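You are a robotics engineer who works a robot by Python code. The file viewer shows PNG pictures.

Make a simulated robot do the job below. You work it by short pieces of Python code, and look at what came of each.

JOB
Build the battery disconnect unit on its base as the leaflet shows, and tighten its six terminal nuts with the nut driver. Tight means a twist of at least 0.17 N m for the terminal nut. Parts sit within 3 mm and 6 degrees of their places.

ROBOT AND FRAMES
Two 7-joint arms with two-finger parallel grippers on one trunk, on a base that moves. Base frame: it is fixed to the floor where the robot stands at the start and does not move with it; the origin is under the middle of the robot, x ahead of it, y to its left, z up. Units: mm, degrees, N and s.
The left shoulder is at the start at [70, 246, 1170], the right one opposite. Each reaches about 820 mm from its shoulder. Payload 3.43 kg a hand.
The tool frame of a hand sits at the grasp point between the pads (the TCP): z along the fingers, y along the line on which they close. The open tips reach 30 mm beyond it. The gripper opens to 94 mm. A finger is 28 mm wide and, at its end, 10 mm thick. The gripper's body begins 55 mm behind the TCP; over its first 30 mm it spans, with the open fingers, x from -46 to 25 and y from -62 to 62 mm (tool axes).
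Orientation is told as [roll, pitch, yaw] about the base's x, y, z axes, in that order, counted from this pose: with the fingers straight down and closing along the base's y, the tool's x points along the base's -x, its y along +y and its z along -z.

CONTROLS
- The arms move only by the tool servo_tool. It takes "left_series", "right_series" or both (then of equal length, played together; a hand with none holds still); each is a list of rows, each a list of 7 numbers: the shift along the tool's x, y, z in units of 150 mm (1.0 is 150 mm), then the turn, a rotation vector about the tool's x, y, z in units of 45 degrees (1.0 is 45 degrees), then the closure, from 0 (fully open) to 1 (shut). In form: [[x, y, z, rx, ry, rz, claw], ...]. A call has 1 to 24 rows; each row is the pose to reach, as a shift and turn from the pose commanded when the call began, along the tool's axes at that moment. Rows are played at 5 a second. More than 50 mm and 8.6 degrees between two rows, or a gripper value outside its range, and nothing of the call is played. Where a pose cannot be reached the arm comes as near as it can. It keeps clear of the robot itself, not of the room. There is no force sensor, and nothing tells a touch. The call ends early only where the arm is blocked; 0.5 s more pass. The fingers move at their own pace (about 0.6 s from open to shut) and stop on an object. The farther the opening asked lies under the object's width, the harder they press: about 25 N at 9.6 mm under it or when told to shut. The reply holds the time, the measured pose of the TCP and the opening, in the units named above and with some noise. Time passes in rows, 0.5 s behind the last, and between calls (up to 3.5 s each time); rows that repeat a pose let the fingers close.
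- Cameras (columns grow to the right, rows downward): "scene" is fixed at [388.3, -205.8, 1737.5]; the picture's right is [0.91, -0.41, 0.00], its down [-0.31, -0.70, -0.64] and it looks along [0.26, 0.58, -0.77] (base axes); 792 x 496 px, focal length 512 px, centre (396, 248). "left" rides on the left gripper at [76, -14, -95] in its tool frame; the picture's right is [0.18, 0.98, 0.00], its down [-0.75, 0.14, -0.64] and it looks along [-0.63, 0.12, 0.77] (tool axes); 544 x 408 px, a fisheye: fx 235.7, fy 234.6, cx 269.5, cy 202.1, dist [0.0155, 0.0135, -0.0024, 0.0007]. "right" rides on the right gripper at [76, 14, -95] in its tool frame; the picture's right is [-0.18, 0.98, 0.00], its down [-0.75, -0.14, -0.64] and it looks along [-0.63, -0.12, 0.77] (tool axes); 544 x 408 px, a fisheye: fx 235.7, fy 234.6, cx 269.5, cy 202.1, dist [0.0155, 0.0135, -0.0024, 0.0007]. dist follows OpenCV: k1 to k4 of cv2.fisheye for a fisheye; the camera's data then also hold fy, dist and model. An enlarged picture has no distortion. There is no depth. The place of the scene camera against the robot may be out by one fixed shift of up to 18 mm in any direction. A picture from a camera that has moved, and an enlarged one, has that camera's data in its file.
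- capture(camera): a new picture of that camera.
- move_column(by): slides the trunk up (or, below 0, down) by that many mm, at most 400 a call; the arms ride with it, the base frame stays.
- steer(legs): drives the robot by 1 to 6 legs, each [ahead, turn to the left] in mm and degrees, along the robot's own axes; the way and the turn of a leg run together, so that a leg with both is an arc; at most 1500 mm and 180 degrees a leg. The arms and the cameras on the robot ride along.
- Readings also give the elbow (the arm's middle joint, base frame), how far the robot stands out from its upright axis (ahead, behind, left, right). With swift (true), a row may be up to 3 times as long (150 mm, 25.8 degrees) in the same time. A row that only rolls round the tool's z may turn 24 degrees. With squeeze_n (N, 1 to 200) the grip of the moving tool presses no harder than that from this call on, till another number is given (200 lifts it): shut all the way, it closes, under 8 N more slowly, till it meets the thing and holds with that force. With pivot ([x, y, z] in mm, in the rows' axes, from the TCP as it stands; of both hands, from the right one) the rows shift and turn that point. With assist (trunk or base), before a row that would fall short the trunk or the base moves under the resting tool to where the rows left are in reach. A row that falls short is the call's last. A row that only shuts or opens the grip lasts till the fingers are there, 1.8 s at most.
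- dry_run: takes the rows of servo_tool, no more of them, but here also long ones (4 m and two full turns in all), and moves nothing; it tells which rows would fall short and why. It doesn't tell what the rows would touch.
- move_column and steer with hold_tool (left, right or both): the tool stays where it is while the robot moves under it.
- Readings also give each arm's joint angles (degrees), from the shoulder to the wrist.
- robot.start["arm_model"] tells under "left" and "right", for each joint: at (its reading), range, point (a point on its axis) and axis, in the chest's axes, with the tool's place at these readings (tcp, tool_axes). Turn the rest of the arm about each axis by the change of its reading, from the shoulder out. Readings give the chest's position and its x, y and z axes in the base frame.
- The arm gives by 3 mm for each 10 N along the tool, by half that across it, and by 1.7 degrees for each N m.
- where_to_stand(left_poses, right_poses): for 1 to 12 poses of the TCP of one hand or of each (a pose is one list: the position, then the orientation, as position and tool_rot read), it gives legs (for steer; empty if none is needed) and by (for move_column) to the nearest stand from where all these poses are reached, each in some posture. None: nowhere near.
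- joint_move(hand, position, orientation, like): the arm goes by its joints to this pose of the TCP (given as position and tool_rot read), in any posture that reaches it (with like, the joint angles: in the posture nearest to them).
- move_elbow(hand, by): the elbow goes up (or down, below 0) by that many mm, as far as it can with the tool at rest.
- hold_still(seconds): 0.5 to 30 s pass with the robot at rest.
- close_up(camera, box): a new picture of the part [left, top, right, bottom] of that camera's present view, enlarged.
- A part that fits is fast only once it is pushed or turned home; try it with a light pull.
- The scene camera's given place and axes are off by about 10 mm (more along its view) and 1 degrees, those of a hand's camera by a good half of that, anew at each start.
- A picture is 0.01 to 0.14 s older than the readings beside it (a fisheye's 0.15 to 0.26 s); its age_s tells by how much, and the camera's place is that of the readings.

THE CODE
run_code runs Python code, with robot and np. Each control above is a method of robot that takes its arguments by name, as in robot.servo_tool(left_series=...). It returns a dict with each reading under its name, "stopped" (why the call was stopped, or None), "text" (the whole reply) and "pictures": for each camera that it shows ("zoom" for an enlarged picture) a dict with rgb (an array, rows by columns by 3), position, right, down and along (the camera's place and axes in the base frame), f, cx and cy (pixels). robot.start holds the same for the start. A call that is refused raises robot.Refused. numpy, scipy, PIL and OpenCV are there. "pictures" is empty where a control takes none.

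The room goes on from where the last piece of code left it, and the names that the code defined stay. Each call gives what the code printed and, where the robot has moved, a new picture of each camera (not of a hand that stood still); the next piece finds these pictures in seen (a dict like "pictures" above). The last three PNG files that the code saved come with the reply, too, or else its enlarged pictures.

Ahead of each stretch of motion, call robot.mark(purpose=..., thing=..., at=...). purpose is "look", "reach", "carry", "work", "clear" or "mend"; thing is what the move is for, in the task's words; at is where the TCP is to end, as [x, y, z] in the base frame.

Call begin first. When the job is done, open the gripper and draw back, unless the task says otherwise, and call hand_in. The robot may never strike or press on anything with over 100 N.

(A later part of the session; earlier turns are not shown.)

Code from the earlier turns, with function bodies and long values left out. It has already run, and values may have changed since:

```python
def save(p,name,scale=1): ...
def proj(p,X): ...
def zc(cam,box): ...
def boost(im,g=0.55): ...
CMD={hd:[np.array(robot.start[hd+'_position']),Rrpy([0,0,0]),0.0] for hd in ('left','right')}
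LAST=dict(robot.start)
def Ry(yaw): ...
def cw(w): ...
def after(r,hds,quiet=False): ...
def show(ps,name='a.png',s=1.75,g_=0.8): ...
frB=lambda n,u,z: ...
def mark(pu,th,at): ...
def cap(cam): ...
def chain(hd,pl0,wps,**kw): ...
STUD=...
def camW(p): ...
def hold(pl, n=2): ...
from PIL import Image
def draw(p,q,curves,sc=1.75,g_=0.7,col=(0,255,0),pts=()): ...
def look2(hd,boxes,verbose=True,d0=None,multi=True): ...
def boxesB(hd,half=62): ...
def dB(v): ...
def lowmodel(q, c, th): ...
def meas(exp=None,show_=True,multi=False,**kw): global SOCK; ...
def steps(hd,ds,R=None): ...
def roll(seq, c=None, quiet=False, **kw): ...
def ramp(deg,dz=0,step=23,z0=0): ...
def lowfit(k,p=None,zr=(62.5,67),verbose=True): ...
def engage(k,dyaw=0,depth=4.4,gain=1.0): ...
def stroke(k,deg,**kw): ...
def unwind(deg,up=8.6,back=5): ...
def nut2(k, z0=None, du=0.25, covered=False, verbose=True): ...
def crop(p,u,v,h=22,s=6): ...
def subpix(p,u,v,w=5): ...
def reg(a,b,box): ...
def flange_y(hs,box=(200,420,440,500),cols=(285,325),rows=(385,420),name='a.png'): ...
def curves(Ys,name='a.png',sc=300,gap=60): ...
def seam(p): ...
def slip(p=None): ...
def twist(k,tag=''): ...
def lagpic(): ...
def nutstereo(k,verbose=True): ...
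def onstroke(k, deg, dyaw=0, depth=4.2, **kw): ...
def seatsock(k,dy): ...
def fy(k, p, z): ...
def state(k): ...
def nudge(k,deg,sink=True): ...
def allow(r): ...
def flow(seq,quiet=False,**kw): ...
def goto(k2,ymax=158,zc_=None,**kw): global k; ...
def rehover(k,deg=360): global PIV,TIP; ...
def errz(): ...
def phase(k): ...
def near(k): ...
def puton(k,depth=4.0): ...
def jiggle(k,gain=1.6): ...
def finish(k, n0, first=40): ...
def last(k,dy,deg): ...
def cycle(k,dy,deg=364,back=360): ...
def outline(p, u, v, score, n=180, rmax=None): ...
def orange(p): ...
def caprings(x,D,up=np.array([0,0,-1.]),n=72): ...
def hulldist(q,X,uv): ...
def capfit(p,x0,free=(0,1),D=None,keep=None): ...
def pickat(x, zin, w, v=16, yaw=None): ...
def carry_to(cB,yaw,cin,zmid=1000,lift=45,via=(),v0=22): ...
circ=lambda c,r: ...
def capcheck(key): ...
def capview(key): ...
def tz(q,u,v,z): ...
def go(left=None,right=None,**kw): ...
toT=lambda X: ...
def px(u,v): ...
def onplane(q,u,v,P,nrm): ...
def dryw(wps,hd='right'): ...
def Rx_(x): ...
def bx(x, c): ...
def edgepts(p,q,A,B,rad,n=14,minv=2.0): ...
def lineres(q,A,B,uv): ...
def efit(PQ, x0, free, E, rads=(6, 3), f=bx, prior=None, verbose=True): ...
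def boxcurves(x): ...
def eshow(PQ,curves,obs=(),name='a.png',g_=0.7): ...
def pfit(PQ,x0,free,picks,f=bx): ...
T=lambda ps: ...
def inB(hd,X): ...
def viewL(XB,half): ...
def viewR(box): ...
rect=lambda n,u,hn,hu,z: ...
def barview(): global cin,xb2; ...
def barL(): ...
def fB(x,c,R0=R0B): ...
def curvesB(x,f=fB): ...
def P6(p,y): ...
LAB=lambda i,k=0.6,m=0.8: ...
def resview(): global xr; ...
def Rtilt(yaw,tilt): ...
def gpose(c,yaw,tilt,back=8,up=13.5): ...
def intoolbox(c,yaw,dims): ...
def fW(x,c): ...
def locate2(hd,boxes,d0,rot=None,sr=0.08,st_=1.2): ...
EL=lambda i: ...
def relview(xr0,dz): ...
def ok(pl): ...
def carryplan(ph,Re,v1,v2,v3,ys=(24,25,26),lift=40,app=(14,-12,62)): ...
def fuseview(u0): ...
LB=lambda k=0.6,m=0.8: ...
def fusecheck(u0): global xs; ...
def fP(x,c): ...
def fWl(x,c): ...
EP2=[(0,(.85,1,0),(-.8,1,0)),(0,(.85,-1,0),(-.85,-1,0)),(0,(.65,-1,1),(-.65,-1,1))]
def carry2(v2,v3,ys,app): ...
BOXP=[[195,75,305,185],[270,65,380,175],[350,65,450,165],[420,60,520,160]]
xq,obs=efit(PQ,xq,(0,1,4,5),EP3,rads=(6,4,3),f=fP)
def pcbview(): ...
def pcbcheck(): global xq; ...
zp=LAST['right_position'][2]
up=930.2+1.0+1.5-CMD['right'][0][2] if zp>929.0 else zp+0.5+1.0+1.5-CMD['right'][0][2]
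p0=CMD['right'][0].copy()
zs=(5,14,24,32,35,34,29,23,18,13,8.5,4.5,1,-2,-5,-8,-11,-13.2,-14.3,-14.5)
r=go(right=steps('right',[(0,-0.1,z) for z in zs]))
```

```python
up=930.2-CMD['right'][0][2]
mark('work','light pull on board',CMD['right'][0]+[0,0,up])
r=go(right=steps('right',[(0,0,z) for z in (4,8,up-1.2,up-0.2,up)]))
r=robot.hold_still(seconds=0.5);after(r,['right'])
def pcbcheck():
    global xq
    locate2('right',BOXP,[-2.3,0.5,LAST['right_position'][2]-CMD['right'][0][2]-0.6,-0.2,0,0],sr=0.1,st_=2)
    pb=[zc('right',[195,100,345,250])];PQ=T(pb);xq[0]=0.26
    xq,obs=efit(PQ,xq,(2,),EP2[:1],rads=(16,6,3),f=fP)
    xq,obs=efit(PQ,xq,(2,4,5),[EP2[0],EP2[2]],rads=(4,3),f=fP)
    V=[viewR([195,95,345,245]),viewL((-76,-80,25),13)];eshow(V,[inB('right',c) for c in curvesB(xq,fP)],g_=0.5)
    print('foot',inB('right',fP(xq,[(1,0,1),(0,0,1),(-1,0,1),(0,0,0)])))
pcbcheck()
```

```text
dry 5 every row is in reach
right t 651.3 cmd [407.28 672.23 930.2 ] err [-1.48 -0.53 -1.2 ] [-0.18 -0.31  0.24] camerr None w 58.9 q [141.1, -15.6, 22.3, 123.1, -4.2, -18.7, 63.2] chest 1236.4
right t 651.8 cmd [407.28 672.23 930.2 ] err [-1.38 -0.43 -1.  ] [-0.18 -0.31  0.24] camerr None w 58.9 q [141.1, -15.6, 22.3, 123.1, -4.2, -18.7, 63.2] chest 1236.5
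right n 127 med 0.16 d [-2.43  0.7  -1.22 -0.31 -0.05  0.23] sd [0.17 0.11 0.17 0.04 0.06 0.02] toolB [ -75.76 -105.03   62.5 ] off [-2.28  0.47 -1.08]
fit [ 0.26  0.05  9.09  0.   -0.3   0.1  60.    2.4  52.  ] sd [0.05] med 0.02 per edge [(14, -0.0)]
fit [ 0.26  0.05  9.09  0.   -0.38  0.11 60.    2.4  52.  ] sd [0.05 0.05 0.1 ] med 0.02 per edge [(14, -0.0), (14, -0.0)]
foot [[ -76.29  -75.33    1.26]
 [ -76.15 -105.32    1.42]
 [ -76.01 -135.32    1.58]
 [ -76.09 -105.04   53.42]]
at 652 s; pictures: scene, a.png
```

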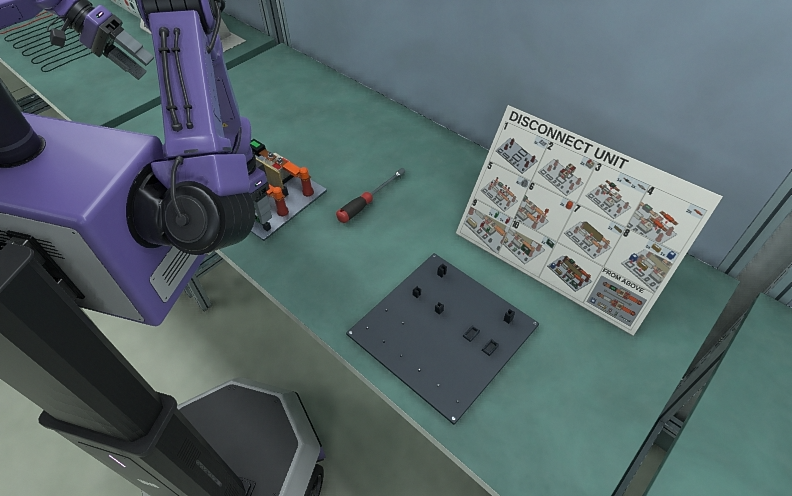

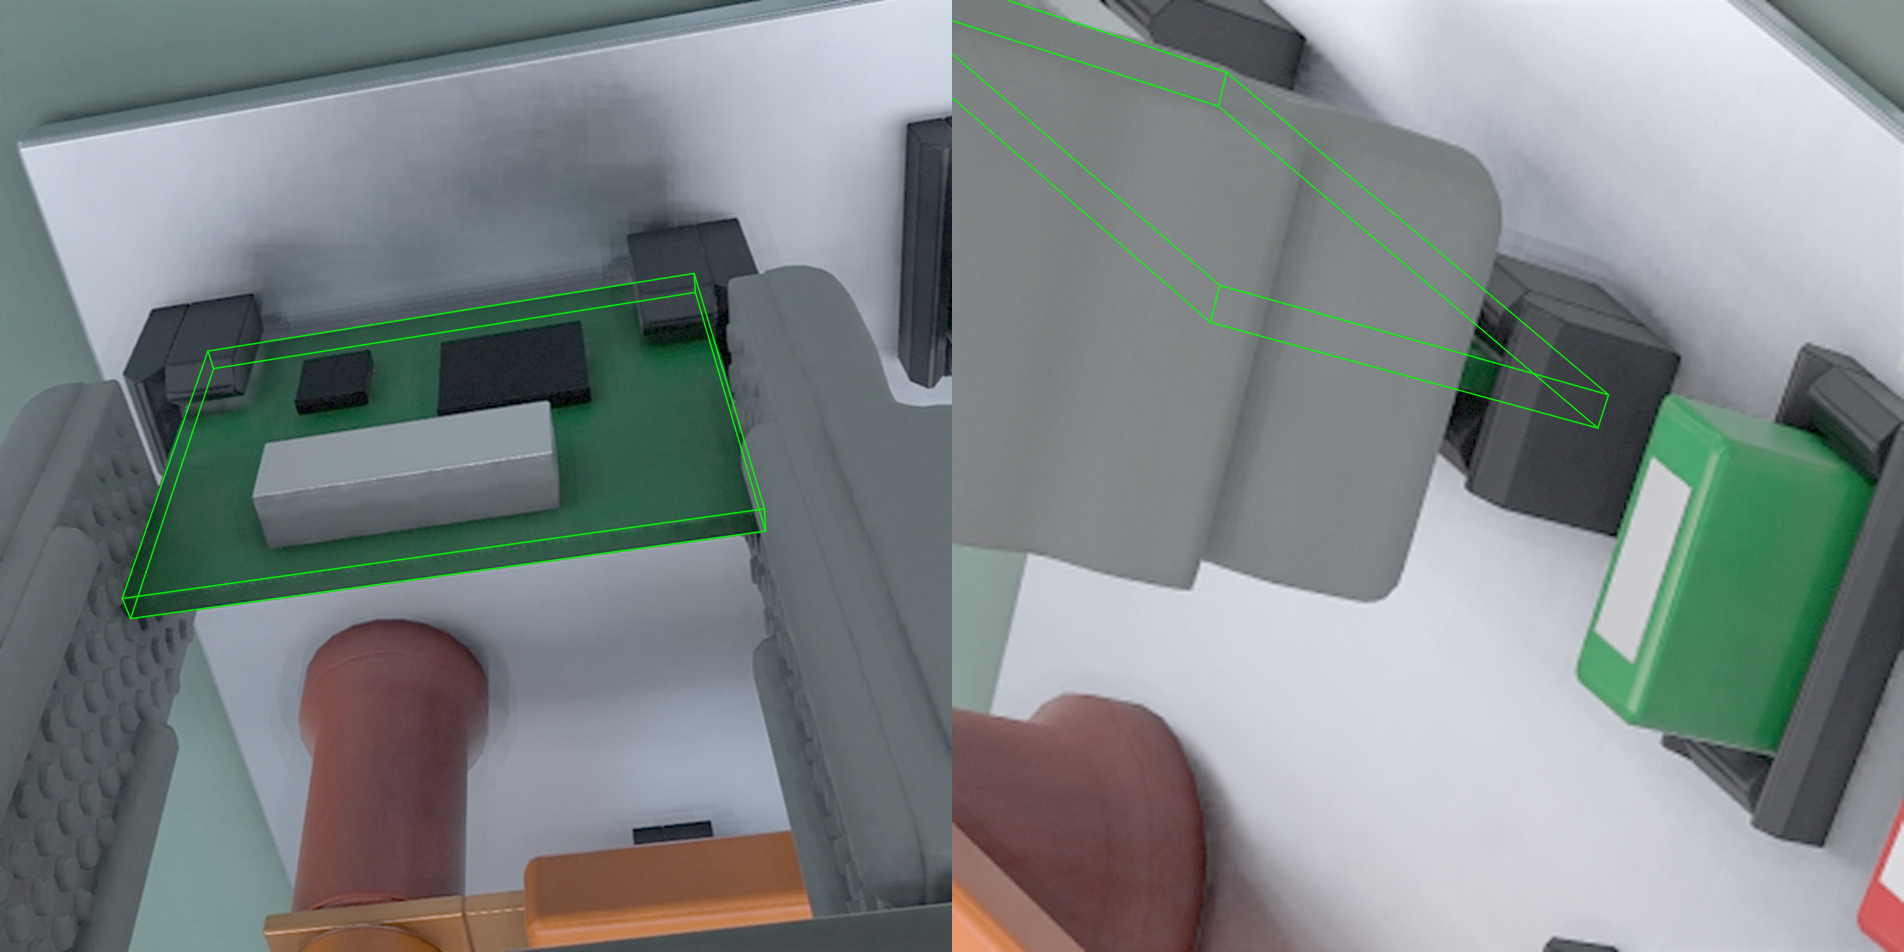

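```python
p0=CMD['right'][0].copy();R0_=CMD['right'][1]
mark('work','seat board in its slots',p0+[0,0,-1.8])
r=go(right=steps('right',[(0,0,z) for z in (-2.7,-5.2,-7,-7.2)]))
p=p0+[0,0,-2.6]
pre=[(p0+[0,0,-4.2],R0_,1.0),(p,R0_,cw(70)),(p,R0_,cw(70)),(p,R0_,cw(70))]
for end in (frB(-40,-125,190),frB(-10,-140,190),frB(10,-150,180)):
    pl=hold(chain('right',pre,[(p+[0,0,34],R0_,cw(70),22),(p+[0,0,85],R0_,cw(88),36),(end,Ry(26.6),0.0,32)],blend=30,w=8.4),2)
    s_=ok(pl);print(len(pl),s_)
    if 'every' in s_: break
else: raise SystemExit
mark('clear','board in its slots',end)
r=go(right=pl)
show([cap('right'),cap('left')],'a.png')
```

```text
dry 4 every row is in reach
right t 652.6 cmd [407.28 672.23 923.  ] err [-1.58  0.37  5.7 ] [-0.05 -0.35  0.24] camerr None w 58.9 q [140.5, -15.9, 22.1, 122.7, -4.3, -18.2, 63.0] chest 1237.3
13 every row is in reach
dry 13 every row is in reach
right t 655.4 cmd [ 445.94  669.8  1056.62] err [-1.54  0.2  -1.12] [0.  0.  0.3] camerr None w 93.2 q [159.9, -0.4, 22.8, 126.0, -1.7, -41.7, 65.6] chest 1237.1
at 655 s; pictures: scene, right, a.png
```

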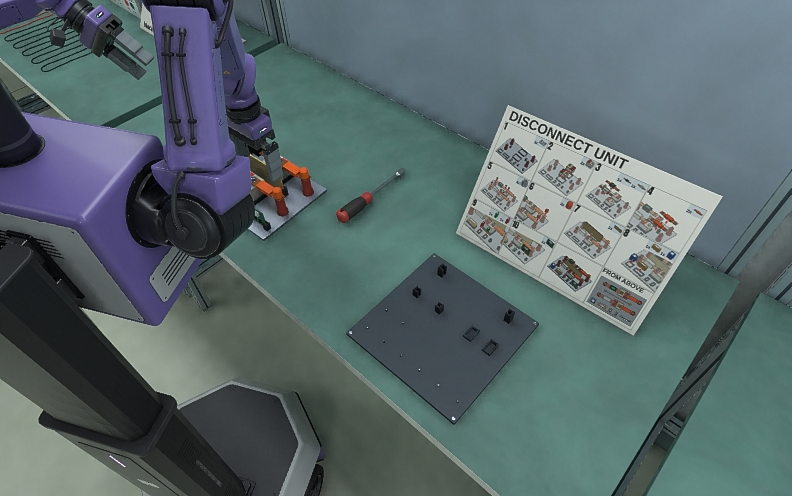

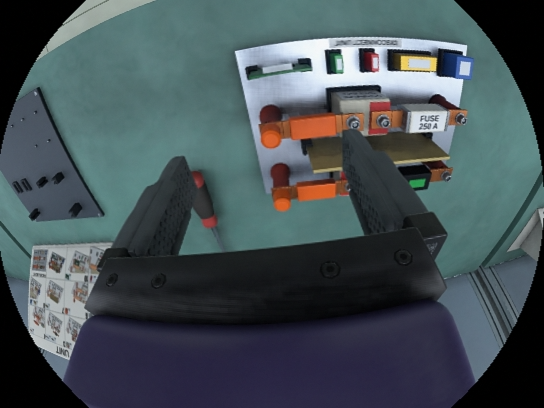

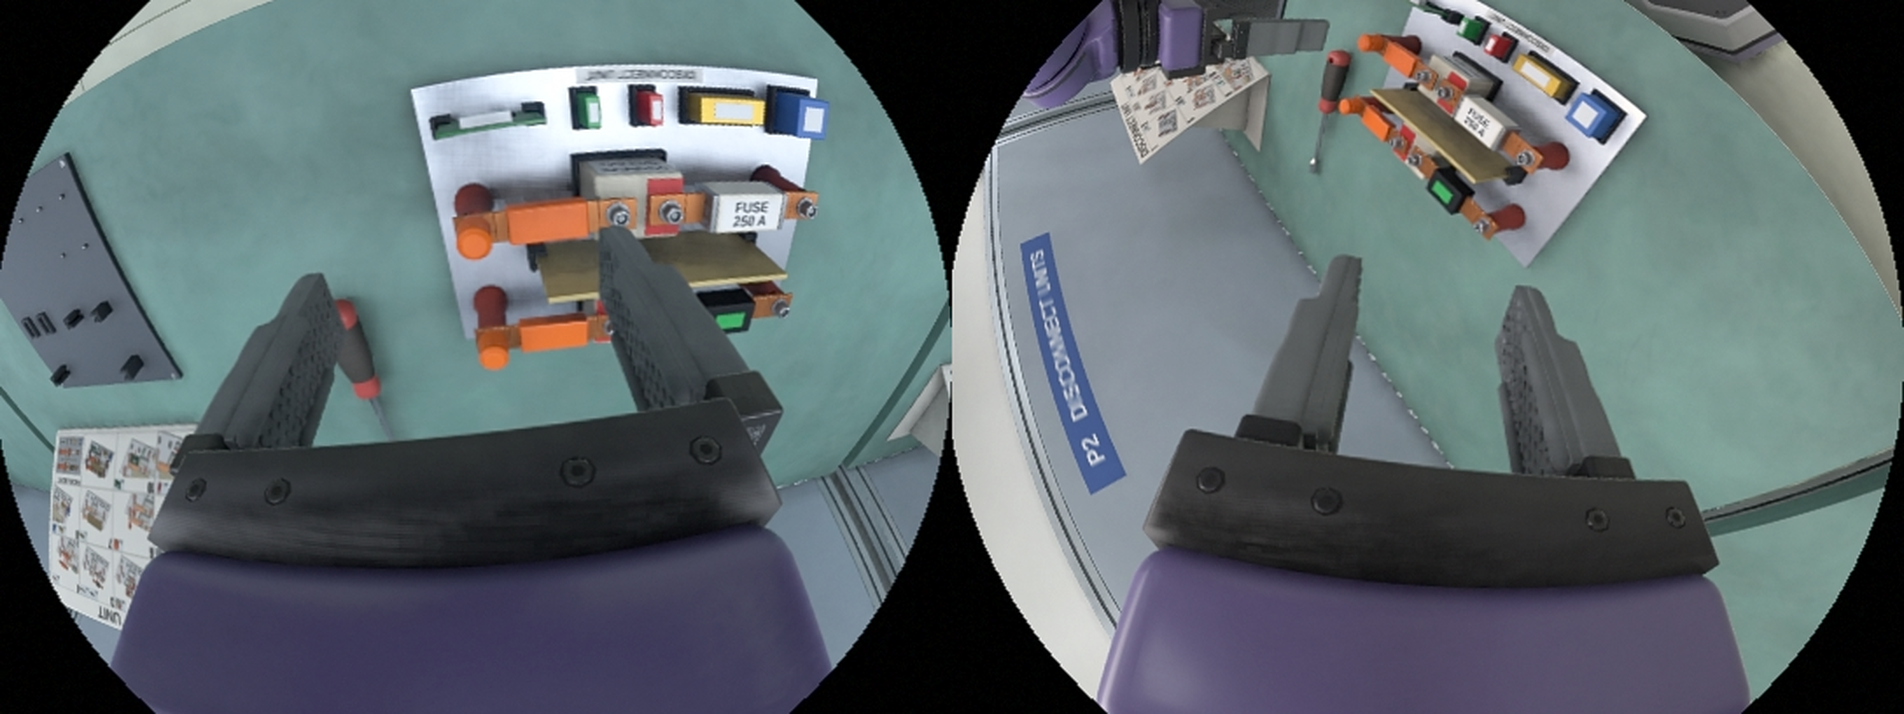

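```python
r=robot.hold_still(seconds=1.0);after(r,['right'],True)
locate2('right',[[225,25,335,135],[305,20,405,120],[385,20,485,120],[240,120,330,210]],[-2.3,0.6,-1.0,0,0,0.2],sr=0.15,st_=2)
tl,Rl=look2('left',boxesB('left'),d0=np.array([-3.8,2.3,-1.4,0,0,0]))
def vR(XB,half):
    q=camW(cap('right'));a,b=proj(q,frB(*XB));a=np.clip(a,half,544-half);b=np.clip(b,half,408-half);return viewR([a-half,b-half,a+half,b+half])
# board
V=[vR((-76,-105,30),42),viewL((-76,-95,35),20)]
x=np.array([-76.3,-105.4,52,0,0,0,60,2.4,52.])
E=[(0,(.9,1,0),(-.9,1,0)),(0,(1,-.6,0),(1,.6,0)),(0,(-1,-.6,0),(-1,.6,0)),(1,(.9,1,0),(0.1,1,0)),(1,(.9,-1,0),(0.1,-1,0)),(1,(1,1,0.05),(1,1,.5)),(1,(1,-1,0.05),(1,-1,.5))]
xb_,obs=efit(V,x,(0,1,2,3),E,rads=(8,4,3),f=fB);print('board top/foot',fB(xb_,[(0,0,0),(0,0,1)]));eshow(V,curvesB(xb_),obs,g_=0.55)
# barrier
V=[vR((24,-50,50),45),vR((24,60,55),40),viewL((24,60,50),34),viewL((24,-55,55),34)]
x=np.array([23.9,0.2,75.2,0,0,0,170,3.9,75.])
E=[(2,(0.95,1,0),(0.1,1,0)),(2,(0.95,-1,0),(0.1,-1,0)),(2,(1,1,0.05),(1,1,0.55)),(2,(1,-1,0.05),(1,-1,0.55)),(3,(-1,-1,0.05),(-1,-1,0.6)),(3,(-.95,1,0),(-.1,1,0)),(3,(-.95,-1,0),(-.1,-1,0)),(0,(-.97,1,0),(-.7,1,0)),(0,(-.97,-1,0),(-.7,-1,0)),(0,(-1,-1,.05),(-1,-1,.55)),(1,(.95,-1,0),(.3,-1,0)),(1,(.95,1,0),(.6,1,0)),(1,(1,-1,.05),(1,-1,.55))]
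xbar,obs=efit(V,x,(0,1,2,3,4,5),E,rads=(5,3),f=fB);print('barrier',fB(xbar,[(1,0,0),(-1,0,0),(1,0,1),(-1,0,1)]));eshow(V,curvesB(xbar),obs,g_=0.55,name='b.png')
for nm,u0 in (('red',-1.9),('green',-42.08)):
    V=[vR((-76,u0,28),16),viewL((-76,u0,28),11)]
    x,obs=efit(V,[-76.3,u0,28.3,0,0,0,9,20,28],(0,1,2,5),LAB(0)+LAB(1),rads=(10,5,3),f=fB,verbose=False);print(nm,x[:6].round(2))
for nm,u0,z0,dm in (('resistor',55.35,26.4,(50,18,26)),('relay',118.63,34.3,(28,28,34))):
    V=[vR((-76,u0,z0),26),viewL((-76,u0,z0),20)]
    x,obs=efit(V,[-76.3,u0,z0,0,0,0,*dm],(0,1,2,5),LAB(0)+LAB(1),rads=(10,5,3),f=fB,verbose=False);print(nm,x[:6].round(2))
```

```text
right n 218 med 0.18 d [-2.57 -0.32 -1.34  0.03 -0.05  0.41] sd [0.35 0.21 0.15 0.04 0.07 0.01] toolB [ -42.38 -124.75  188.7 ] off [-2.38  0.25 -1.3 ]
locate n 488 inl 487 med 0.17 d [-4.56  2.13 -1.18 -0.1  -0.37 -0.08] sd [0.26 0.16 0.26 0.03 0.04 0.01]
left toolB [-60.23 226.3  292.87] rpy [-45.51  -4.59  19.1 ] off [-4.13  1.86 -0.51] rot off [-0.1  -0.37 -0.08]
fit [ -77.27 -104.96   52.16    0.02    0.      0.     60.      2.4    52.  ] sd [0.04 0.06 0.19 0.79] med 0.33 per edge [(10, -0.2), (14, -0.2), (14, 0.3), (13, 0.7), (14, -0.1), (14, 0.2), (14, 0.4)]
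board top/foot [[ -77.27 -104.96   52.16]
 [ -77.27 -104.94    0.16]]
fit [ 24.35  -0.3   74.51  -0.12  -0.03  -0.01 170.     3.9   75.  ] sd [0.1  0.06 0.15 0.06 0.2  0.03] med 0.27 per edge [(14, 0.4), (14, 0.1), (14, -0.2), (14, 0.6), (14, -0.1), (14, -0.5), (14, -0.2), (14, -0.1), (14, 0.5), (7, -1.3), (14, -0.4), (14, -0.3), (14, 0.3)]
barrier [[ 24.37  84.7   74.33]
 [ 24.34 -85.3   74.69]
 [ 24.41  84.54  -0.67]
 [ 24.37 -85.46  -0.31]]
red [-76.26  -1.55  27.92   0.     0.     0.16]
green [-76.13 -42.08  27.8    0.     0.     0.37]
resistor [-76.31  55.5   26.25   0.     0.     0.03]
relay [-76.28 118.86  34.14   0.     0.     0.2 ]
at 656 s; pictures: scene, a.png, b.png
```

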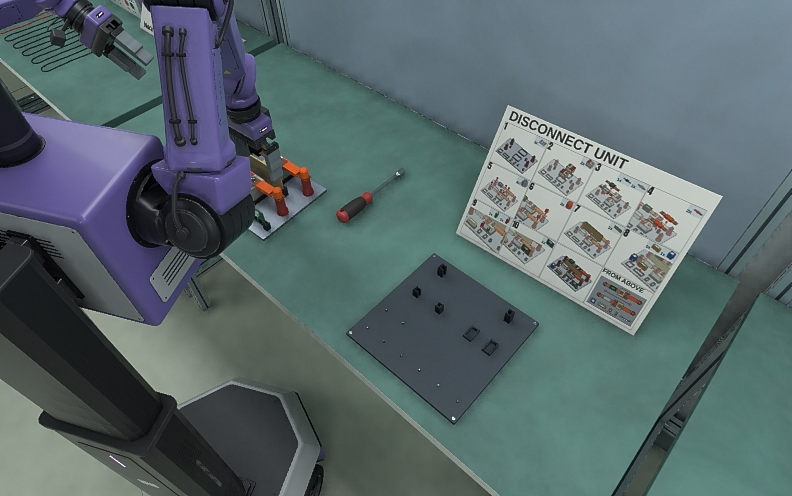

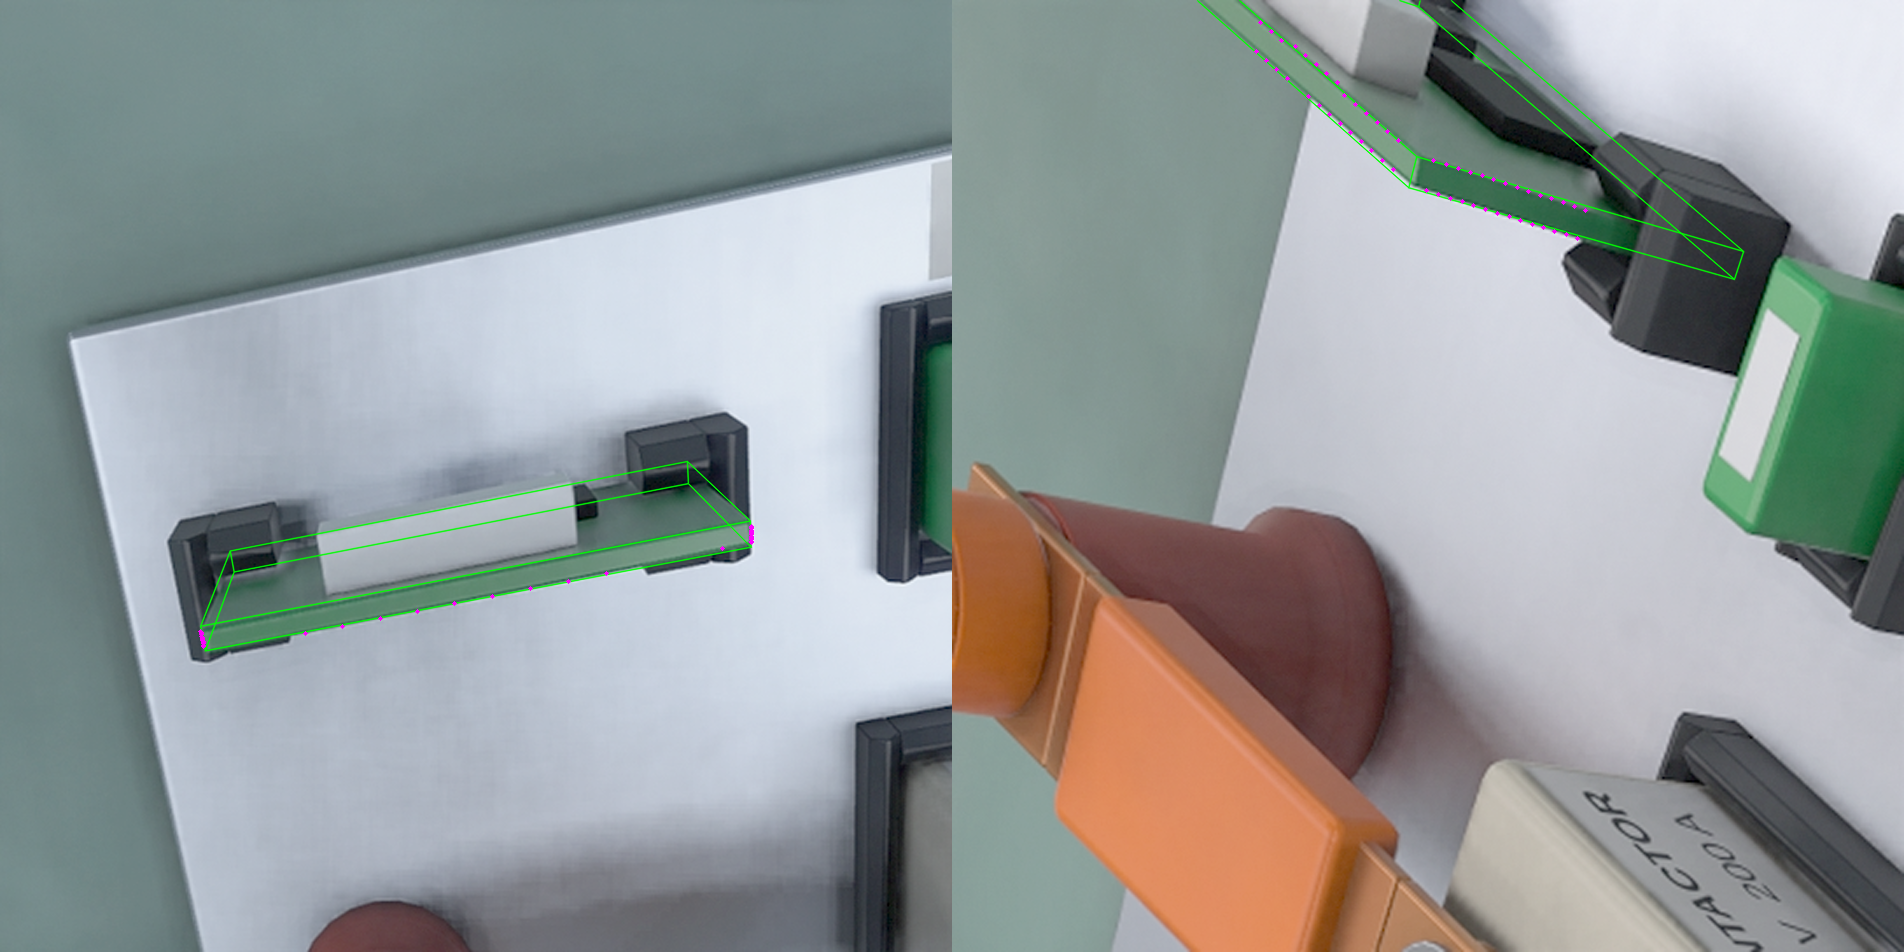

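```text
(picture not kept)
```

```python
ims=[]
for k in ('QF','QR'):
    V=[vR((*STUD[k],60),22),viewL((*STUD[k],60),12)]
    for p,q in V: ims.append(draw(p,q,[circ([*STUD[k],52.9],10),circ([*STUD[k],71.8],10),circ([*STUD[k],74.8],6.8)],sc=1.0,g_=0.7))
Image.fromarray(np.hstack(ims)).save('a.png')
p=zc('right',[225,0,485,250]);save(np.rot90(boost(p['rgb'],0.8),2).copy(),'b.png',1.9)
s0=robot.start['pictures']['scene']['rgb'];s1=cap('scene')['rgb'];Image.fromarray(np.hstack([s0,s1])).save('c.png')
```

```text
at 656 s; pictures: b.png, c.png
```

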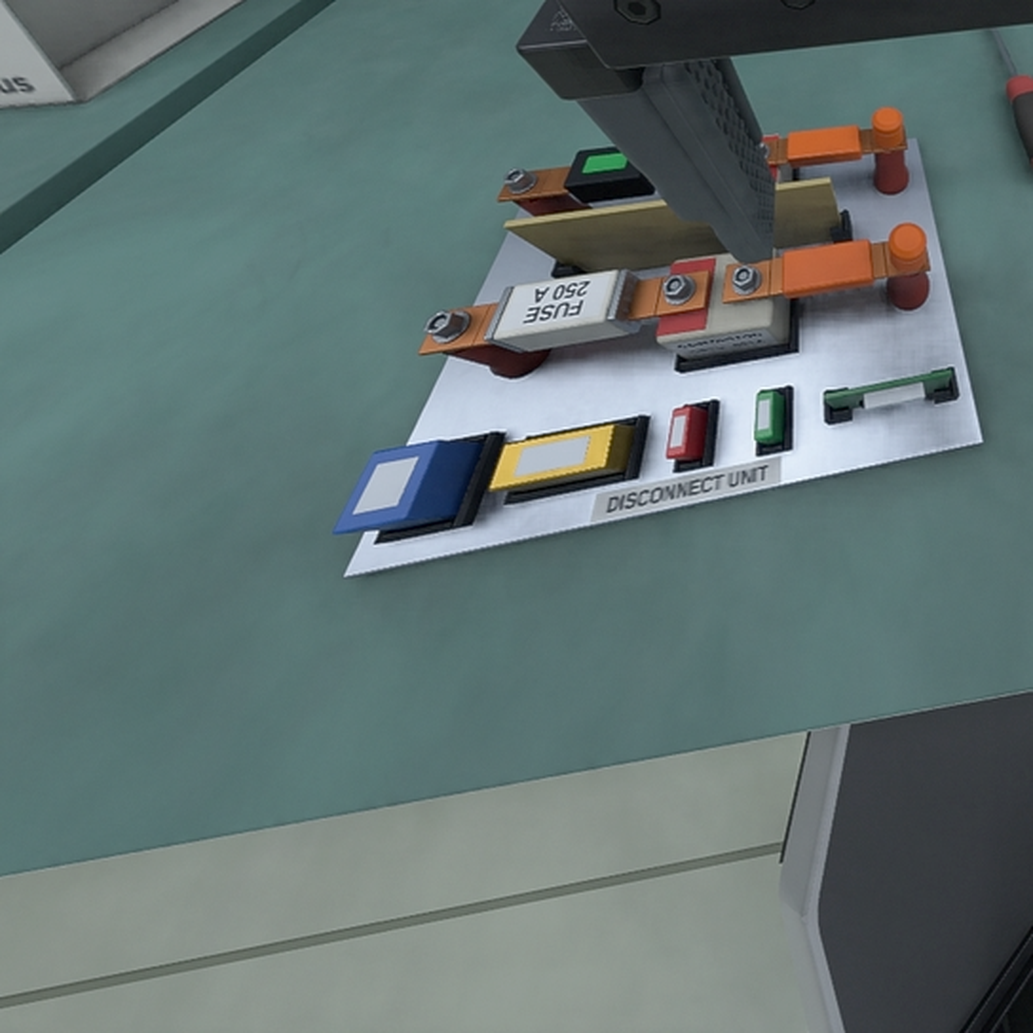

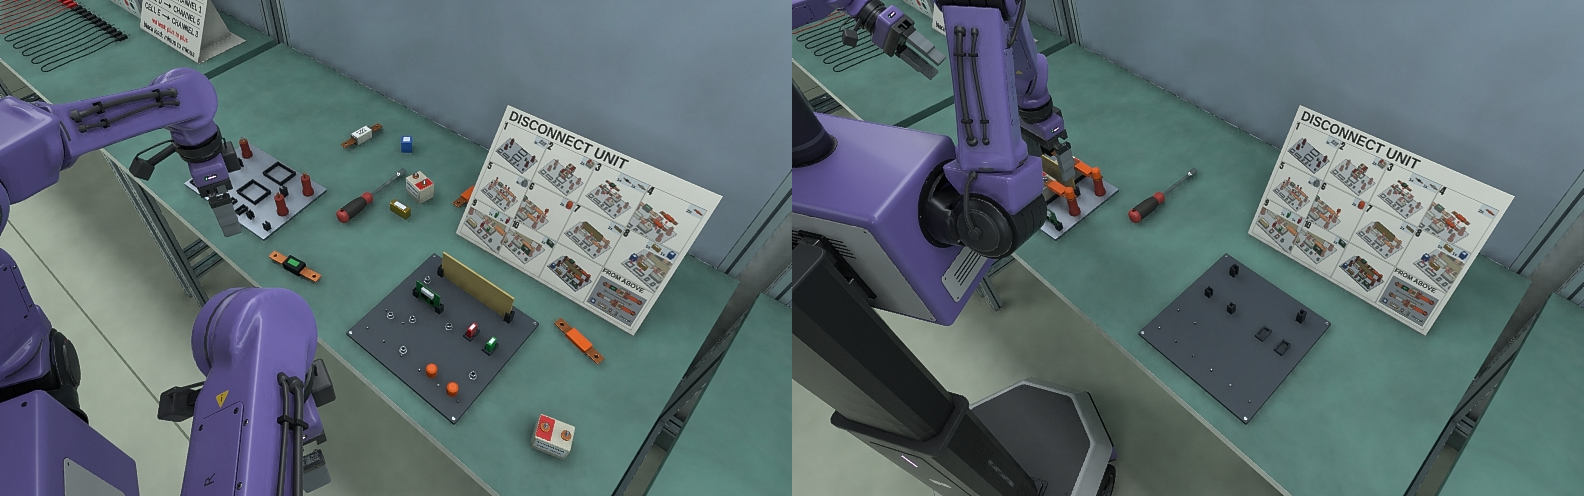

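View /workdir/runs/start0/a.png

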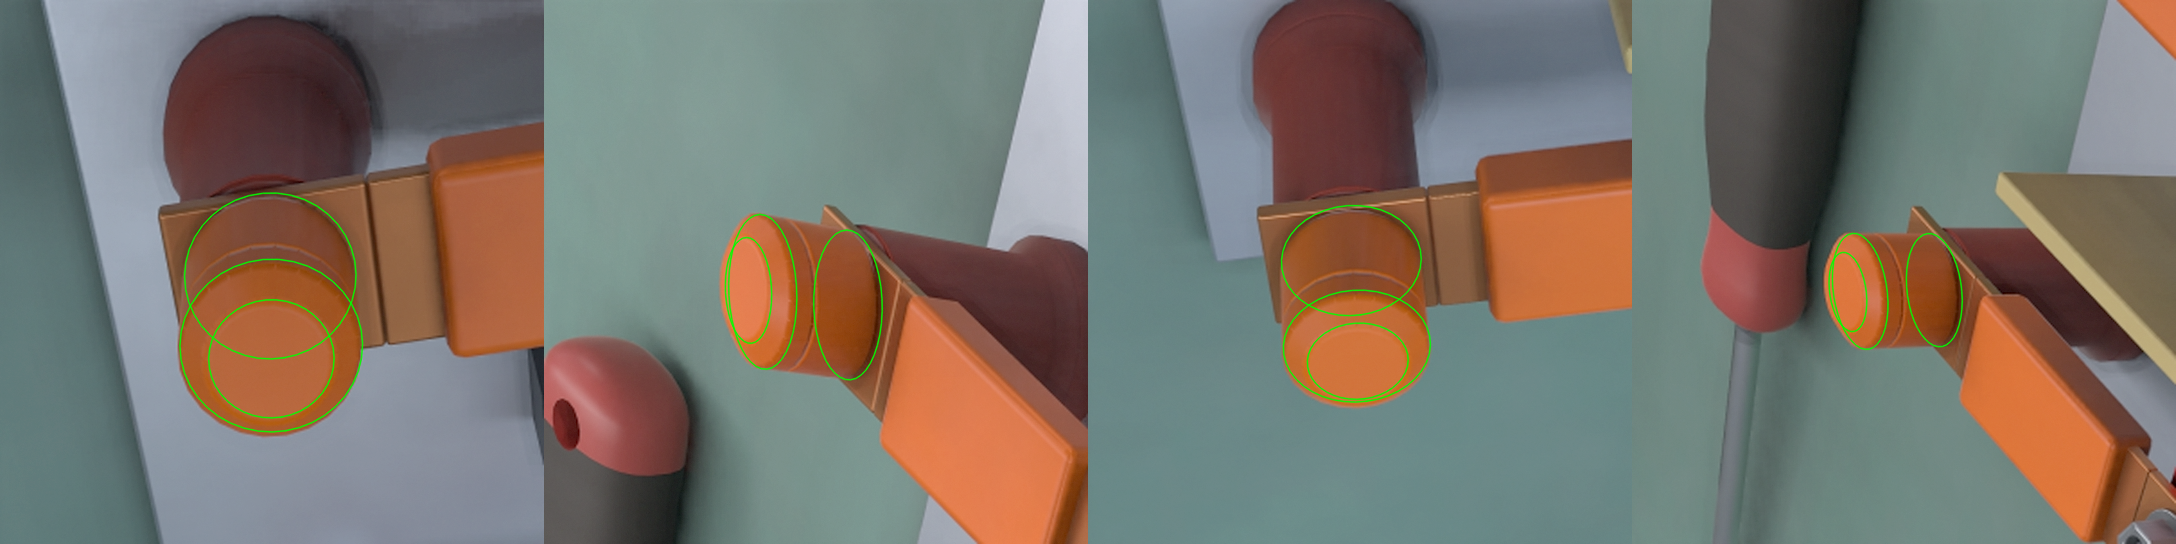

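Request:
hand_in()

```text
Handed in.
```

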